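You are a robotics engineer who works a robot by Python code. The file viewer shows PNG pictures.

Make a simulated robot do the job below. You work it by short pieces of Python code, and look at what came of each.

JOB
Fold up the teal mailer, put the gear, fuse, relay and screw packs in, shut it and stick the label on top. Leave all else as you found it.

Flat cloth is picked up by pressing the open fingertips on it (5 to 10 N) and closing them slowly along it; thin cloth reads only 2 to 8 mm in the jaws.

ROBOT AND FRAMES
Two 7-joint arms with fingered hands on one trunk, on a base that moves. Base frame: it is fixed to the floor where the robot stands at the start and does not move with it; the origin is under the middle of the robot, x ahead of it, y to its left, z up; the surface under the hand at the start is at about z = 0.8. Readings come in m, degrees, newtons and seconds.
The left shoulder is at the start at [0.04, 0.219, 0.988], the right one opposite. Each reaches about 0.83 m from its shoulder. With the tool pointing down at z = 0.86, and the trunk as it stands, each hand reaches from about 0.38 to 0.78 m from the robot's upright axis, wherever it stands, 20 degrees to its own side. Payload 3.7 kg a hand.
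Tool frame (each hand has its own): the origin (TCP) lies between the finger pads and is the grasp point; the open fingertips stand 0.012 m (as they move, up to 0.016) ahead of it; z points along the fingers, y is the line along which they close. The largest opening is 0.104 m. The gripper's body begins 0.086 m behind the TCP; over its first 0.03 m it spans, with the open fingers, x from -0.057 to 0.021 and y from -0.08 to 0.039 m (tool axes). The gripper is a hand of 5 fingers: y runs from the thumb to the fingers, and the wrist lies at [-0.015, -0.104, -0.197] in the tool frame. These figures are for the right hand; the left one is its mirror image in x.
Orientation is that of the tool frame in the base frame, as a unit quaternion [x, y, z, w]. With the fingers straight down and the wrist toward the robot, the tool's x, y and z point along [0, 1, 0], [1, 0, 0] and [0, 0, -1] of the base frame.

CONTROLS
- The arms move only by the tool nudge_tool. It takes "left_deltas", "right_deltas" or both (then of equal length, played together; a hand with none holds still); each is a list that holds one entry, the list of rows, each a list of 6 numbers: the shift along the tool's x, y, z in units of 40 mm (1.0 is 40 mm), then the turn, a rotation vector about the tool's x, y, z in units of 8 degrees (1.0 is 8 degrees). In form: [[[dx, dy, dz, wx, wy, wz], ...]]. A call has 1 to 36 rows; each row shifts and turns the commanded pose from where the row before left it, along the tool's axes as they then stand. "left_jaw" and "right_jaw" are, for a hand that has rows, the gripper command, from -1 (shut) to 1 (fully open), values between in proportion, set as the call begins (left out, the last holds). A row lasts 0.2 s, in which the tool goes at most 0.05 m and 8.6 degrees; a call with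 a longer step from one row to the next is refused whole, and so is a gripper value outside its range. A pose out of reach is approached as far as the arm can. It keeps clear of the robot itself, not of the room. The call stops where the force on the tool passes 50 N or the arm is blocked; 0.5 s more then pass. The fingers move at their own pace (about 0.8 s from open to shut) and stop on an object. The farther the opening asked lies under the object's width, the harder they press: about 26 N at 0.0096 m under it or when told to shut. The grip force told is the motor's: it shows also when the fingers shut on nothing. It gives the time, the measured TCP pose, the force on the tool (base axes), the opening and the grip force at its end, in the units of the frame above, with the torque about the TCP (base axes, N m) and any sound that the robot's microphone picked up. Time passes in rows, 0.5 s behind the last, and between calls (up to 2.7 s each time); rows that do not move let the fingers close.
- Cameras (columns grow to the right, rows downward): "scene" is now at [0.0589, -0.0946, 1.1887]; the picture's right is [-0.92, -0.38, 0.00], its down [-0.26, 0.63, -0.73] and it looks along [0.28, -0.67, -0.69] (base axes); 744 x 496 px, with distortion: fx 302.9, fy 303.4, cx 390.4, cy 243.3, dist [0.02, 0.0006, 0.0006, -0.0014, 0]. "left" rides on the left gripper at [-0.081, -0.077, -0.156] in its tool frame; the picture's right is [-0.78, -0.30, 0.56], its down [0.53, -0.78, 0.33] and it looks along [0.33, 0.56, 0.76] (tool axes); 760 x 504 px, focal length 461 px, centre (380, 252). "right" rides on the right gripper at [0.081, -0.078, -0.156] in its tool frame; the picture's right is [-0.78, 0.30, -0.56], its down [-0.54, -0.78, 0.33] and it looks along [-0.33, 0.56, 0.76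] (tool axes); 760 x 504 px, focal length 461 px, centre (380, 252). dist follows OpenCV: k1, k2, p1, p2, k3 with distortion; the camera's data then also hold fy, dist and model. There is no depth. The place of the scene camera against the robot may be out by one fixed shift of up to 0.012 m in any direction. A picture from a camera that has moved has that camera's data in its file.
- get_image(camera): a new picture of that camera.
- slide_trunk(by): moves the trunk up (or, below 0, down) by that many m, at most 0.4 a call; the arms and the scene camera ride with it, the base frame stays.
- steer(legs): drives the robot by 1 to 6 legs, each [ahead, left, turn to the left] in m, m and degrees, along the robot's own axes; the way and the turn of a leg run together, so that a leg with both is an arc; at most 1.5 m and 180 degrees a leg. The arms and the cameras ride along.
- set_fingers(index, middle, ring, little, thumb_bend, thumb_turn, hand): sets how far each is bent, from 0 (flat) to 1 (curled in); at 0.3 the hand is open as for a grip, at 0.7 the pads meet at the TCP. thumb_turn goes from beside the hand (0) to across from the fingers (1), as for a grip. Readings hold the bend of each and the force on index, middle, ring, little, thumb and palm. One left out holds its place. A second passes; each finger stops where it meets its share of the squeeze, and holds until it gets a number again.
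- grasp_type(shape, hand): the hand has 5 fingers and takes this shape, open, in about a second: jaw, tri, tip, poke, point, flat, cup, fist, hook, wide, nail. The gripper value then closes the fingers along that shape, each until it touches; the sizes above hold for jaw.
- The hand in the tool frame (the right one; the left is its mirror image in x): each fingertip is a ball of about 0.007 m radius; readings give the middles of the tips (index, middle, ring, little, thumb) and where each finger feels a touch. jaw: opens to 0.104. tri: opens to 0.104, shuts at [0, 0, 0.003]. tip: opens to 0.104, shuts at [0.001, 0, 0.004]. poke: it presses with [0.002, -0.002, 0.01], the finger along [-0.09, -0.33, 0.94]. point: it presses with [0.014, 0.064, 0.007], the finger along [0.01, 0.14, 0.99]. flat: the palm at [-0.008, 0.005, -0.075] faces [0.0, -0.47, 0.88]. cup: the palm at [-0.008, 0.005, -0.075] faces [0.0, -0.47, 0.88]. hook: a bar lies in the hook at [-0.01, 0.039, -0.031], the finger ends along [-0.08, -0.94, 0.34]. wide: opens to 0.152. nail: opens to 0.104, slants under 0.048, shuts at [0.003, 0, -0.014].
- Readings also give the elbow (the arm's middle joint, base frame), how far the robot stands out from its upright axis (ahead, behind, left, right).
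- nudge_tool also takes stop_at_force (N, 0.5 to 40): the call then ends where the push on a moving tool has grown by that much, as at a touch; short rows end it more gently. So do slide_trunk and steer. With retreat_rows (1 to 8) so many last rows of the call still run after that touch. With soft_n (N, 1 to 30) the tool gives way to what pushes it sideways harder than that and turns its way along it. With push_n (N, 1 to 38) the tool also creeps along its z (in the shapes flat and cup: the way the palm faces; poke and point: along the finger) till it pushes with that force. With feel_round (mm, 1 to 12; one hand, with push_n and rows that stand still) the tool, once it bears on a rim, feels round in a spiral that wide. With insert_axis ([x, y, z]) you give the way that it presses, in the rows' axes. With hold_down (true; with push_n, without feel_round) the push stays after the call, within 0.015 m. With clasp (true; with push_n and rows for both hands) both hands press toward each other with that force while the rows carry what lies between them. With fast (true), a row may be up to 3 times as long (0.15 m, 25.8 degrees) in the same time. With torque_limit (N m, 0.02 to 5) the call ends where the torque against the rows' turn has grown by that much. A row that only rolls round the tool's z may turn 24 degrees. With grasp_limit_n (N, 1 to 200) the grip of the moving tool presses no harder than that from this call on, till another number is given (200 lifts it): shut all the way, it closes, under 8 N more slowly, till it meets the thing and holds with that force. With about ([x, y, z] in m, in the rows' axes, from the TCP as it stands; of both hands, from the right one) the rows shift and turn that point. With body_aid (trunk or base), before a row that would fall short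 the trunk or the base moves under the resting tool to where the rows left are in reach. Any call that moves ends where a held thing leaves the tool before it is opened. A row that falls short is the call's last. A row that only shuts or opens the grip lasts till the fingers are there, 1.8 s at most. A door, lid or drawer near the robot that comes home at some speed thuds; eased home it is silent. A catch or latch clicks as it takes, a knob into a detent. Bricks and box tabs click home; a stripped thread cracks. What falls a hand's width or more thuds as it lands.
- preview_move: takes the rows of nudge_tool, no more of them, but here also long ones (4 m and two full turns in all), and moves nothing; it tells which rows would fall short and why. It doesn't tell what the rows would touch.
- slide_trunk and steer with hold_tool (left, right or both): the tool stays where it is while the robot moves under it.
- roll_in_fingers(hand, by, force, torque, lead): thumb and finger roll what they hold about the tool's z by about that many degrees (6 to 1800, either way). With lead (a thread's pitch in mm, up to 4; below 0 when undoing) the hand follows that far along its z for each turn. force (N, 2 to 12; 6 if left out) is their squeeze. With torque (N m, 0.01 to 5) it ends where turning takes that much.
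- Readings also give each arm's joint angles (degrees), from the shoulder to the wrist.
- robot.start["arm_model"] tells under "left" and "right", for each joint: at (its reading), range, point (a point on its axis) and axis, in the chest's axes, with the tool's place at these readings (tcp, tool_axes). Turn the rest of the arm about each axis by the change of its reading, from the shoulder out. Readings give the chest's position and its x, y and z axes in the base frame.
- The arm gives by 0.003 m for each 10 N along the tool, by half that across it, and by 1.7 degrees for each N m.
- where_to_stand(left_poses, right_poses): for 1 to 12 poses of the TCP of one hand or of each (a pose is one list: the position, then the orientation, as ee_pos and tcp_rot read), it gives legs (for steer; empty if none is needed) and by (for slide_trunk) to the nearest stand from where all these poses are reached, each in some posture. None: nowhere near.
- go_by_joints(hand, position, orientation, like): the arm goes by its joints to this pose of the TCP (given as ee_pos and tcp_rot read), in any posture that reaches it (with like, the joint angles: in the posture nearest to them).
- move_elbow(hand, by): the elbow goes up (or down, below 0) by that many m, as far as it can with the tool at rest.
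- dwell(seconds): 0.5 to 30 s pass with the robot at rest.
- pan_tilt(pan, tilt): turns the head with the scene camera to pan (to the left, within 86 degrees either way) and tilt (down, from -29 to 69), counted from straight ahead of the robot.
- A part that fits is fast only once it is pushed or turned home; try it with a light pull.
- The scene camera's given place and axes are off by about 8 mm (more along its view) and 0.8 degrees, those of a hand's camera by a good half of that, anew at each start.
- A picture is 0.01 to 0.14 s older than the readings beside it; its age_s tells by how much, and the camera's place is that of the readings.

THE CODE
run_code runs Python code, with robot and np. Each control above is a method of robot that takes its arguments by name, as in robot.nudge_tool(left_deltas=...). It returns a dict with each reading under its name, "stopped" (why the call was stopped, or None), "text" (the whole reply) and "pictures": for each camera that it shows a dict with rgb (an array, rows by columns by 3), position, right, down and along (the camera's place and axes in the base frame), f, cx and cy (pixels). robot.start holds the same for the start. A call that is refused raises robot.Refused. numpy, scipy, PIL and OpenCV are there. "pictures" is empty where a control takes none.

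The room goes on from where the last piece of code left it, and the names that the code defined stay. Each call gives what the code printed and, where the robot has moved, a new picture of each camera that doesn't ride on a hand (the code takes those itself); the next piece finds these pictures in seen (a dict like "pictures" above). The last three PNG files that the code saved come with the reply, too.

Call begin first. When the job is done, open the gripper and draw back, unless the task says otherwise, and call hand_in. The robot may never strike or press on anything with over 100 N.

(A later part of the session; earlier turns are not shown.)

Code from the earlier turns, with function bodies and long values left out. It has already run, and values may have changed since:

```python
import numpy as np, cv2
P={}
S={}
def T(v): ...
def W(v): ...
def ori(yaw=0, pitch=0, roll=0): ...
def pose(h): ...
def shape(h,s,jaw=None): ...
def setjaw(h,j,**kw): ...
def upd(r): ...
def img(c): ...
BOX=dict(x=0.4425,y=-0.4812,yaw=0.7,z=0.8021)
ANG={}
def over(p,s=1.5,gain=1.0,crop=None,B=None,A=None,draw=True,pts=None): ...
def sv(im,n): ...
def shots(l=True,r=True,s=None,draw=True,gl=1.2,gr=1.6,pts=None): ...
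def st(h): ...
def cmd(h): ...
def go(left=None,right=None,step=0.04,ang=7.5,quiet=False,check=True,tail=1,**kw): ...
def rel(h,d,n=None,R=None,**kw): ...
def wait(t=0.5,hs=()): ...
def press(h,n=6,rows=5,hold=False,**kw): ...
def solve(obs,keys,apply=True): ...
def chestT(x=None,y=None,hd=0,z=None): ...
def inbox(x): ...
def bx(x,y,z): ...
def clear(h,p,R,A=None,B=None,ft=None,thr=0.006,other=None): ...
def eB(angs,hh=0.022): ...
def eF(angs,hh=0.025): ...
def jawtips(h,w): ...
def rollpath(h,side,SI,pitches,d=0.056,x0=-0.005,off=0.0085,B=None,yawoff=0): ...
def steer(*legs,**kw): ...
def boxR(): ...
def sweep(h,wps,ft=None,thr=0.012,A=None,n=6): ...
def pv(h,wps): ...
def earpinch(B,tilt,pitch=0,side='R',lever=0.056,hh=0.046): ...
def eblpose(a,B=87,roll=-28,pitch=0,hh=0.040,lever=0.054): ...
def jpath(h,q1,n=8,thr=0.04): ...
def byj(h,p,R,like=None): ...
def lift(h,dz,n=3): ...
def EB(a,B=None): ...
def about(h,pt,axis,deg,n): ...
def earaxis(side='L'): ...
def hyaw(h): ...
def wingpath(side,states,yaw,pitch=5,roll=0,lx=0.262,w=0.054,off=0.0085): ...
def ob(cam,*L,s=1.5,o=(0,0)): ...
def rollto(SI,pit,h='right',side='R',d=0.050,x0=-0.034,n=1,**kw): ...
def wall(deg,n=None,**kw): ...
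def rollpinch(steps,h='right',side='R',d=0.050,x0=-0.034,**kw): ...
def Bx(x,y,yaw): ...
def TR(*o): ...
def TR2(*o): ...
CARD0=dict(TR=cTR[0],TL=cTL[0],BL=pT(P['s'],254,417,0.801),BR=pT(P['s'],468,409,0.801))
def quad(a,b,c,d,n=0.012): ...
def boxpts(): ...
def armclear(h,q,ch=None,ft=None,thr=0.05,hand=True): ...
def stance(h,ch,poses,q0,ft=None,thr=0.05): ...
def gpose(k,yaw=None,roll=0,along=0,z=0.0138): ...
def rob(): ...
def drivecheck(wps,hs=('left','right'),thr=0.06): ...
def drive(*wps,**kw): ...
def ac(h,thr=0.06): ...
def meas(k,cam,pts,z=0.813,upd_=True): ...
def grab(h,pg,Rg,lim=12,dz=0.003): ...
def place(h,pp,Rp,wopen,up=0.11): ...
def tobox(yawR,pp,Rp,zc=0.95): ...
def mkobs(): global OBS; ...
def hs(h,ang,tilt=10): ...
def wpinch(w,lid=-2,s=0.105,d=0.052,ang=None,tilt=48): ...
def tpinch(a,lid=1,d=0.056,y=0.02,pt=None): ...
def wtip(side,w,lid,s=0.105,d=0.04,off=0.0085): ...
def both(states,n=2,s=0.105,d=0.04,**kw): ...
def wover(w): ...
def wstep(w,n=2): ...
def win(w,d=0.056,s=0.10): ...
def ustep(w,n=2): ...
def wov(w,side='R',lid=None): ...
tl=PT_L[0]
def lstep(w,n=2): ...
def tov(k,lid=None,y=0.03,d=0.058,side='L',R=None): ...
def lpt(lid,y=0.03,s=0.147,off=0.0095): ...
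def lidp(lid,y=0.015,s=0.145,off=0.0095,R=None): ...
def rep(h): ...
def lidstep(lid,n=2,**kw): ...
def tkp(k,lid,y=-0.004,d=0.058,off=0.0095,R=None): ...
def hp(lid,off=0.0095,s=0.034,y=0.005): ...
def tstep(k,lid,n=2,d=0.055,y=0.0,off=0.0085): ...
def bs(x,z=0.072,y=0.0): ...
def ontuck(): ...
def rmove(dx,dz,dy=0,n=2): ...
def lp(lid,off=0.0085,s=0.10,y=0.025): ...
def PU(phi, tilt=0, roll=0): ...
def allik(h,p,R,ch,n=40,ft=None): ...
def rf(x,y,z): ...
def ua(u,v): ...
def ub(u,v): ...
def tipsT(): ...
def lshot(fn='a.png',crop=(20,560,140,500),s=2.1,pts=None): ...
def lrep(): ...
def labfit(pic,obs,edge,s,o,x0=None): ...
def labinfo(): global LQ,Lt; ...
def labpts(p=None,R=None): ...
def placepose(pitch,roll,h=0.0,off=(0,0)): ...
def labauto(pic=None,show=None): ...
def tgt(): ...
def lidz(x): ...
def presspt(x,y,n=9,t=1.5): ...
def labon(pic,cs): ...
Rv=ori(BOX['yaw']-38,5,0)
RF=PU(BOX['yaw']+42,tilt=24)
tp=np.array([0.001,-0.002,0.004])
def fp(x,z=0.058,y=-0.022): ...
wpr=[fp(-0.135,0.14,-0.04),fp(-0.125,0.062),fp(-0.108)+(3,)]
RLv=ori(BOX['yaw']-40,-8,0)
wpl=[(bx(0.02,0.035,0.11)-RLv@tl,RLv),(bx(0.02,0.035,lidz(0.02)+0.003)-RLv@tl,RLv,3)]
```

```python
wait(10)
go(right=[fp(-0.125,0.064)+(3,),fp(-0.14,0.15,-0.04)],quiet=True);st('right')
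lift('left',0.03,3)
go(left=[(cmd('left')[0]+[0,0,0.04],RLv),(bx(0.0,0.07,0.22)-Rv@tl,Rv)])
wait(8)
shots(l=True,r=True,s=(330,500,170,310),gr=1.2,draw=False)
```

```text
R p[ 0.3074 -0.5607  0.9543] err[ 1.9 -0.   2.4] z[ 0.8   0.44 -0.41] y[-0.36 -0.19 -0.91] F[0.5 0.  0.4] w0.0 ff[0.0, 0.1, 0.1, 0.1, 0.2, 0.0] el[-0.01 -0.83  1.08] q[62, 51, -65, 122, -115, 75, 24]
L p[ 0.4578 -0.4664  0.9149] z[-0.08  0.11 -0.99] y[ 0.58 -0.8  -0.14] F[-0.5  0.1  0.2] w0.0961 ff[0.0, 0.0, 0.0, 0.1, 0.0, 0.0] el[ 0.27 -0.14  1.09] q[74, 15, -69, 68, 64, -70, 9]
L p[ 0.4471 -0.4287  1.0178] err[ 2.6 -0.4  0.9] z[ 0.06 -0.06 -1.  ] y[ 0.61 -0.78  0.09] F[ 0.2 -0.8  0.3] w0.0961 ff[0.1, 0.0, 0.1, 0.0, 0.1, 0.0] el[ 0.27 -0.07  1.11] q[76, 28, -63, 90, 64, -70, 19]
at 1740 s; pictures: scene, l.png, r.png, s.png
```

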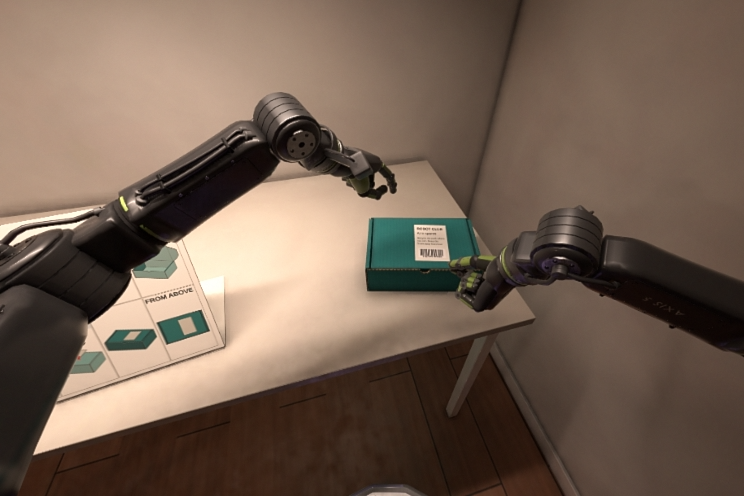

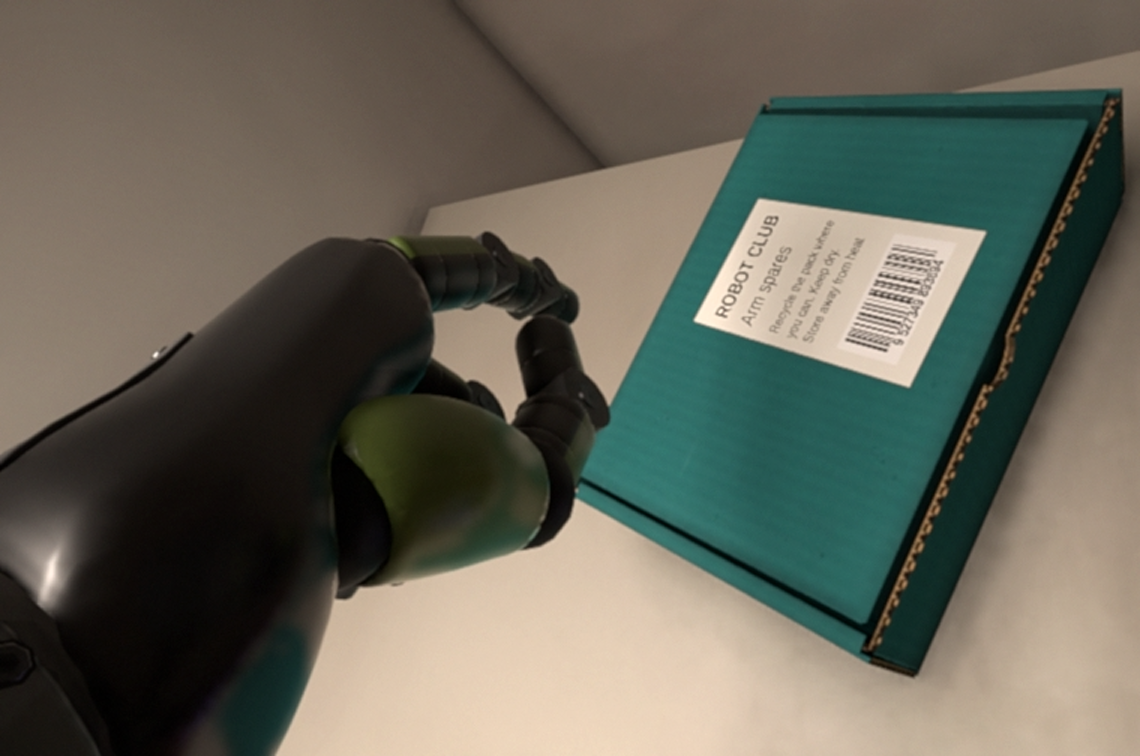

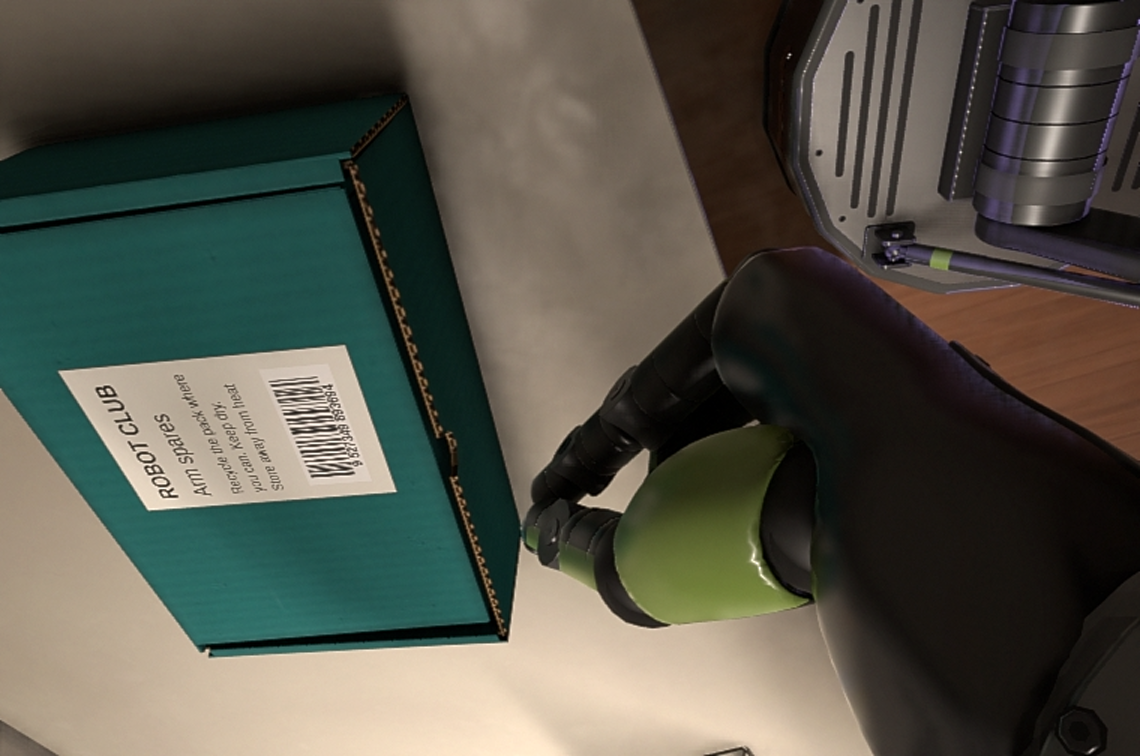

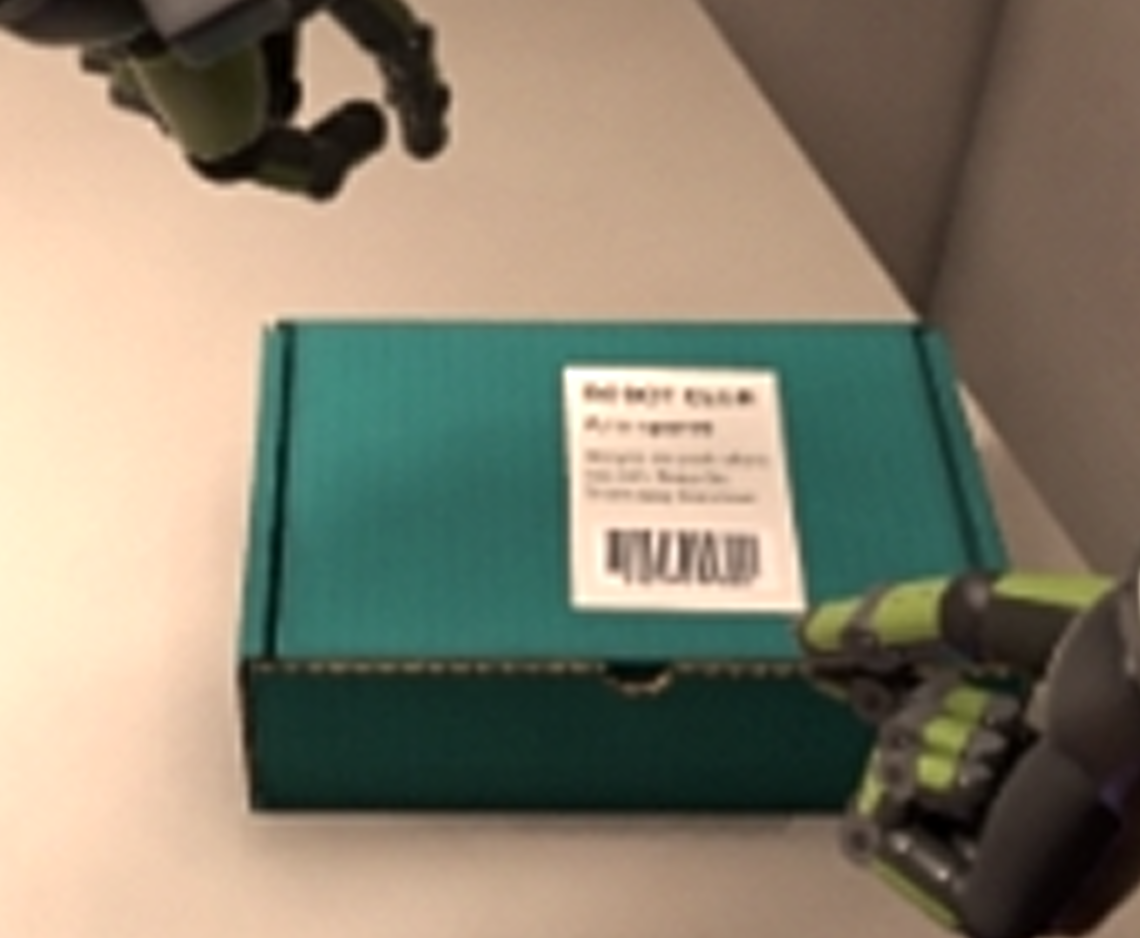

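```python
mkobs()
w=(-0.36,-0.28,-8);print(drivecheck([w],thr=0.08))
drive(w)
shape('left','jaw');setjaw('left',1,grasp_limit_n=200);shape('right','jaw');setjaw('right',1,grasp_limit_n=200)
rel('left',[-0.03,0.0,-0.10],quiet=True)
upd(robot.pan_tilt(pan=12,tilt=35));wait(15)
st('left');st('right');ac('left',0.2);ac('right',0.2)
P['s']=img('scene');P['r']=img('right')
dp=[np.array(x) for x in([0.697,0.067,0.873],[0.8005,0.0815,0.873],[0.785,0.2,0.873],[0.682,0.186,0.873])]
sv(over(P['s'],s=1.53,gain=1.1,draw=False,pts=[CARD0[k] for k in('BL','BR','TL','TR')]),'s.png')
sv(over(P['r'],gain=1.1,draw=False,pts=dp+[CARD0[k] for k in('BR','TR')]),'r.png')
```

```text
{}
base [-0.3659 -0.2811] -8.0 chest z 1.1706 [0.632, 0.337, 0.43, 0.526]
L p[ 0.1873 -0.3146  0.9181] err[-2.  -0.2  1. ] z[ 0.06 -0.06 -1.  ] y[ 0.7  -0.71  0.08] F[ 0.3  0.2 -0.1] w0.1036 ff[0.0, 0.0, 0.1, 0.0, 0.0, 0.0] el[-0.02  0.04  1.06] q[64, 31, -67, 97, 53, -62, 24]
R p[ 0.095  -0.4619  0.955 ] z[ 0.75  0.53 -0.4 ] y[-0.33 -0.23 -0.91] F[-1.1 -0.4 -0.2] w0.0976 ff[0.0, 0.0, 0.1, 0.0, 0.0, 0.1] el[-0.2  -0.76  1.08] q[62, 51, -65, 123, -115, 74, 24]
   arm left {'hand/box': 168}
   arm right {'fore/rwall': 188, 'elbow/rwall': 161, 'upper/rwall': 176}
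at 1766 s; pictures: scene, s.png, r.png
```

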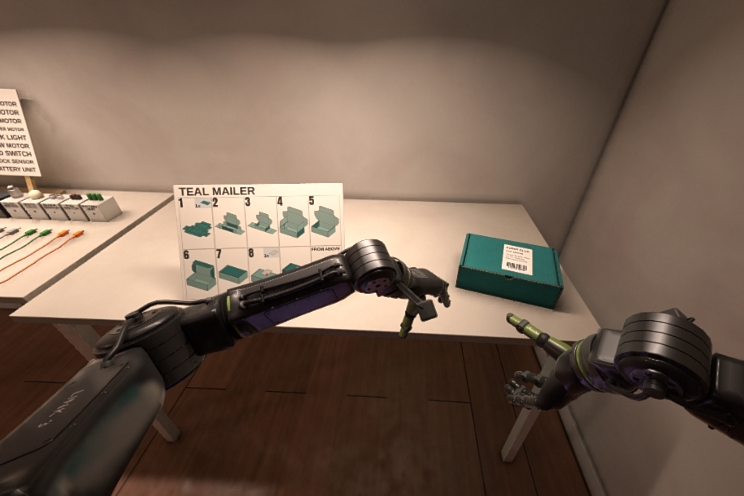

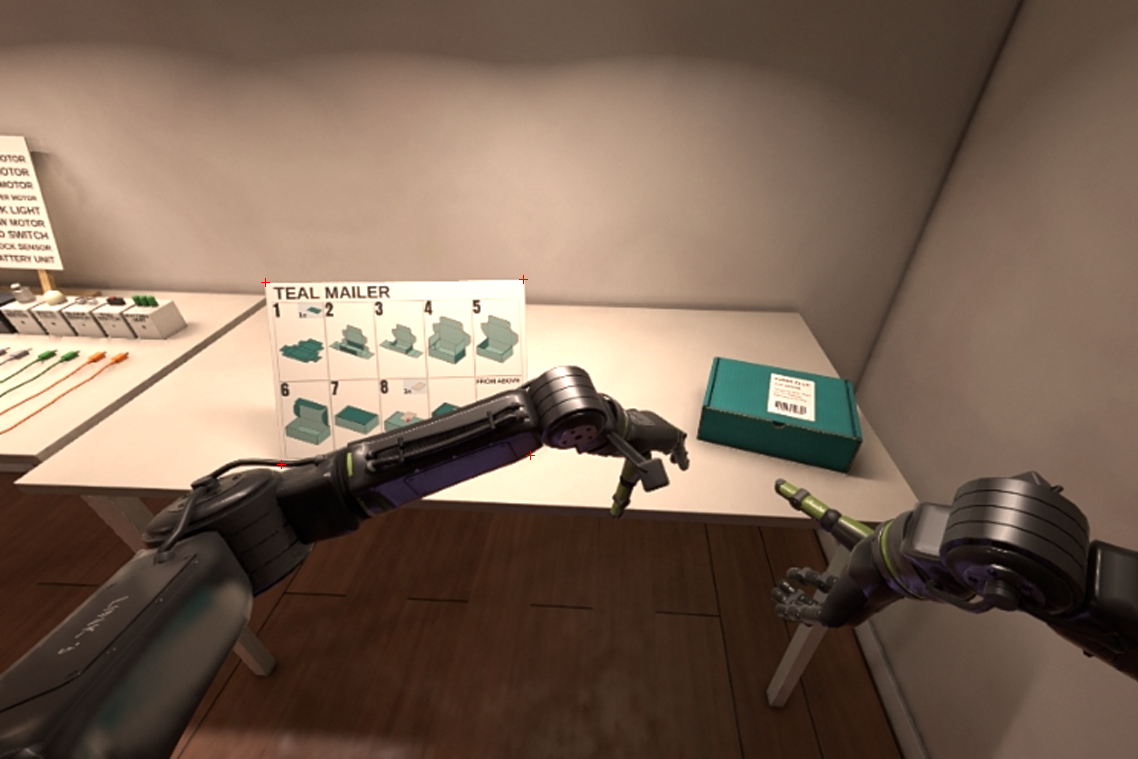

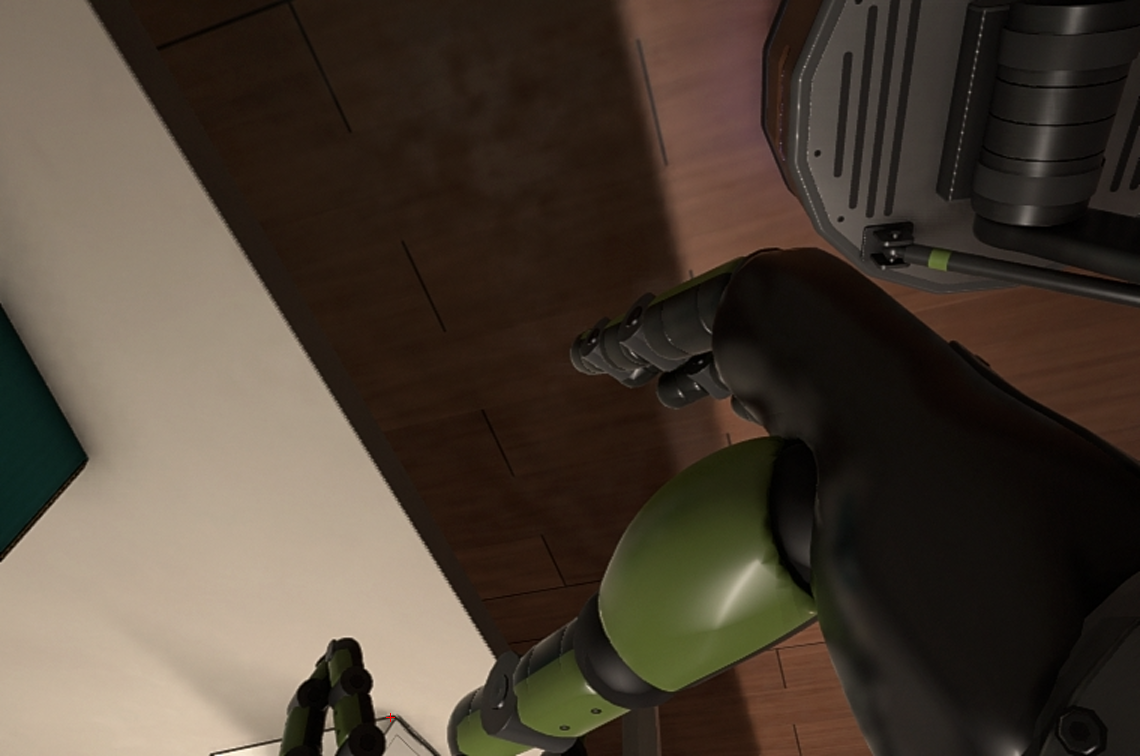

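Request:
hand_in()

```text
Handed in.
```

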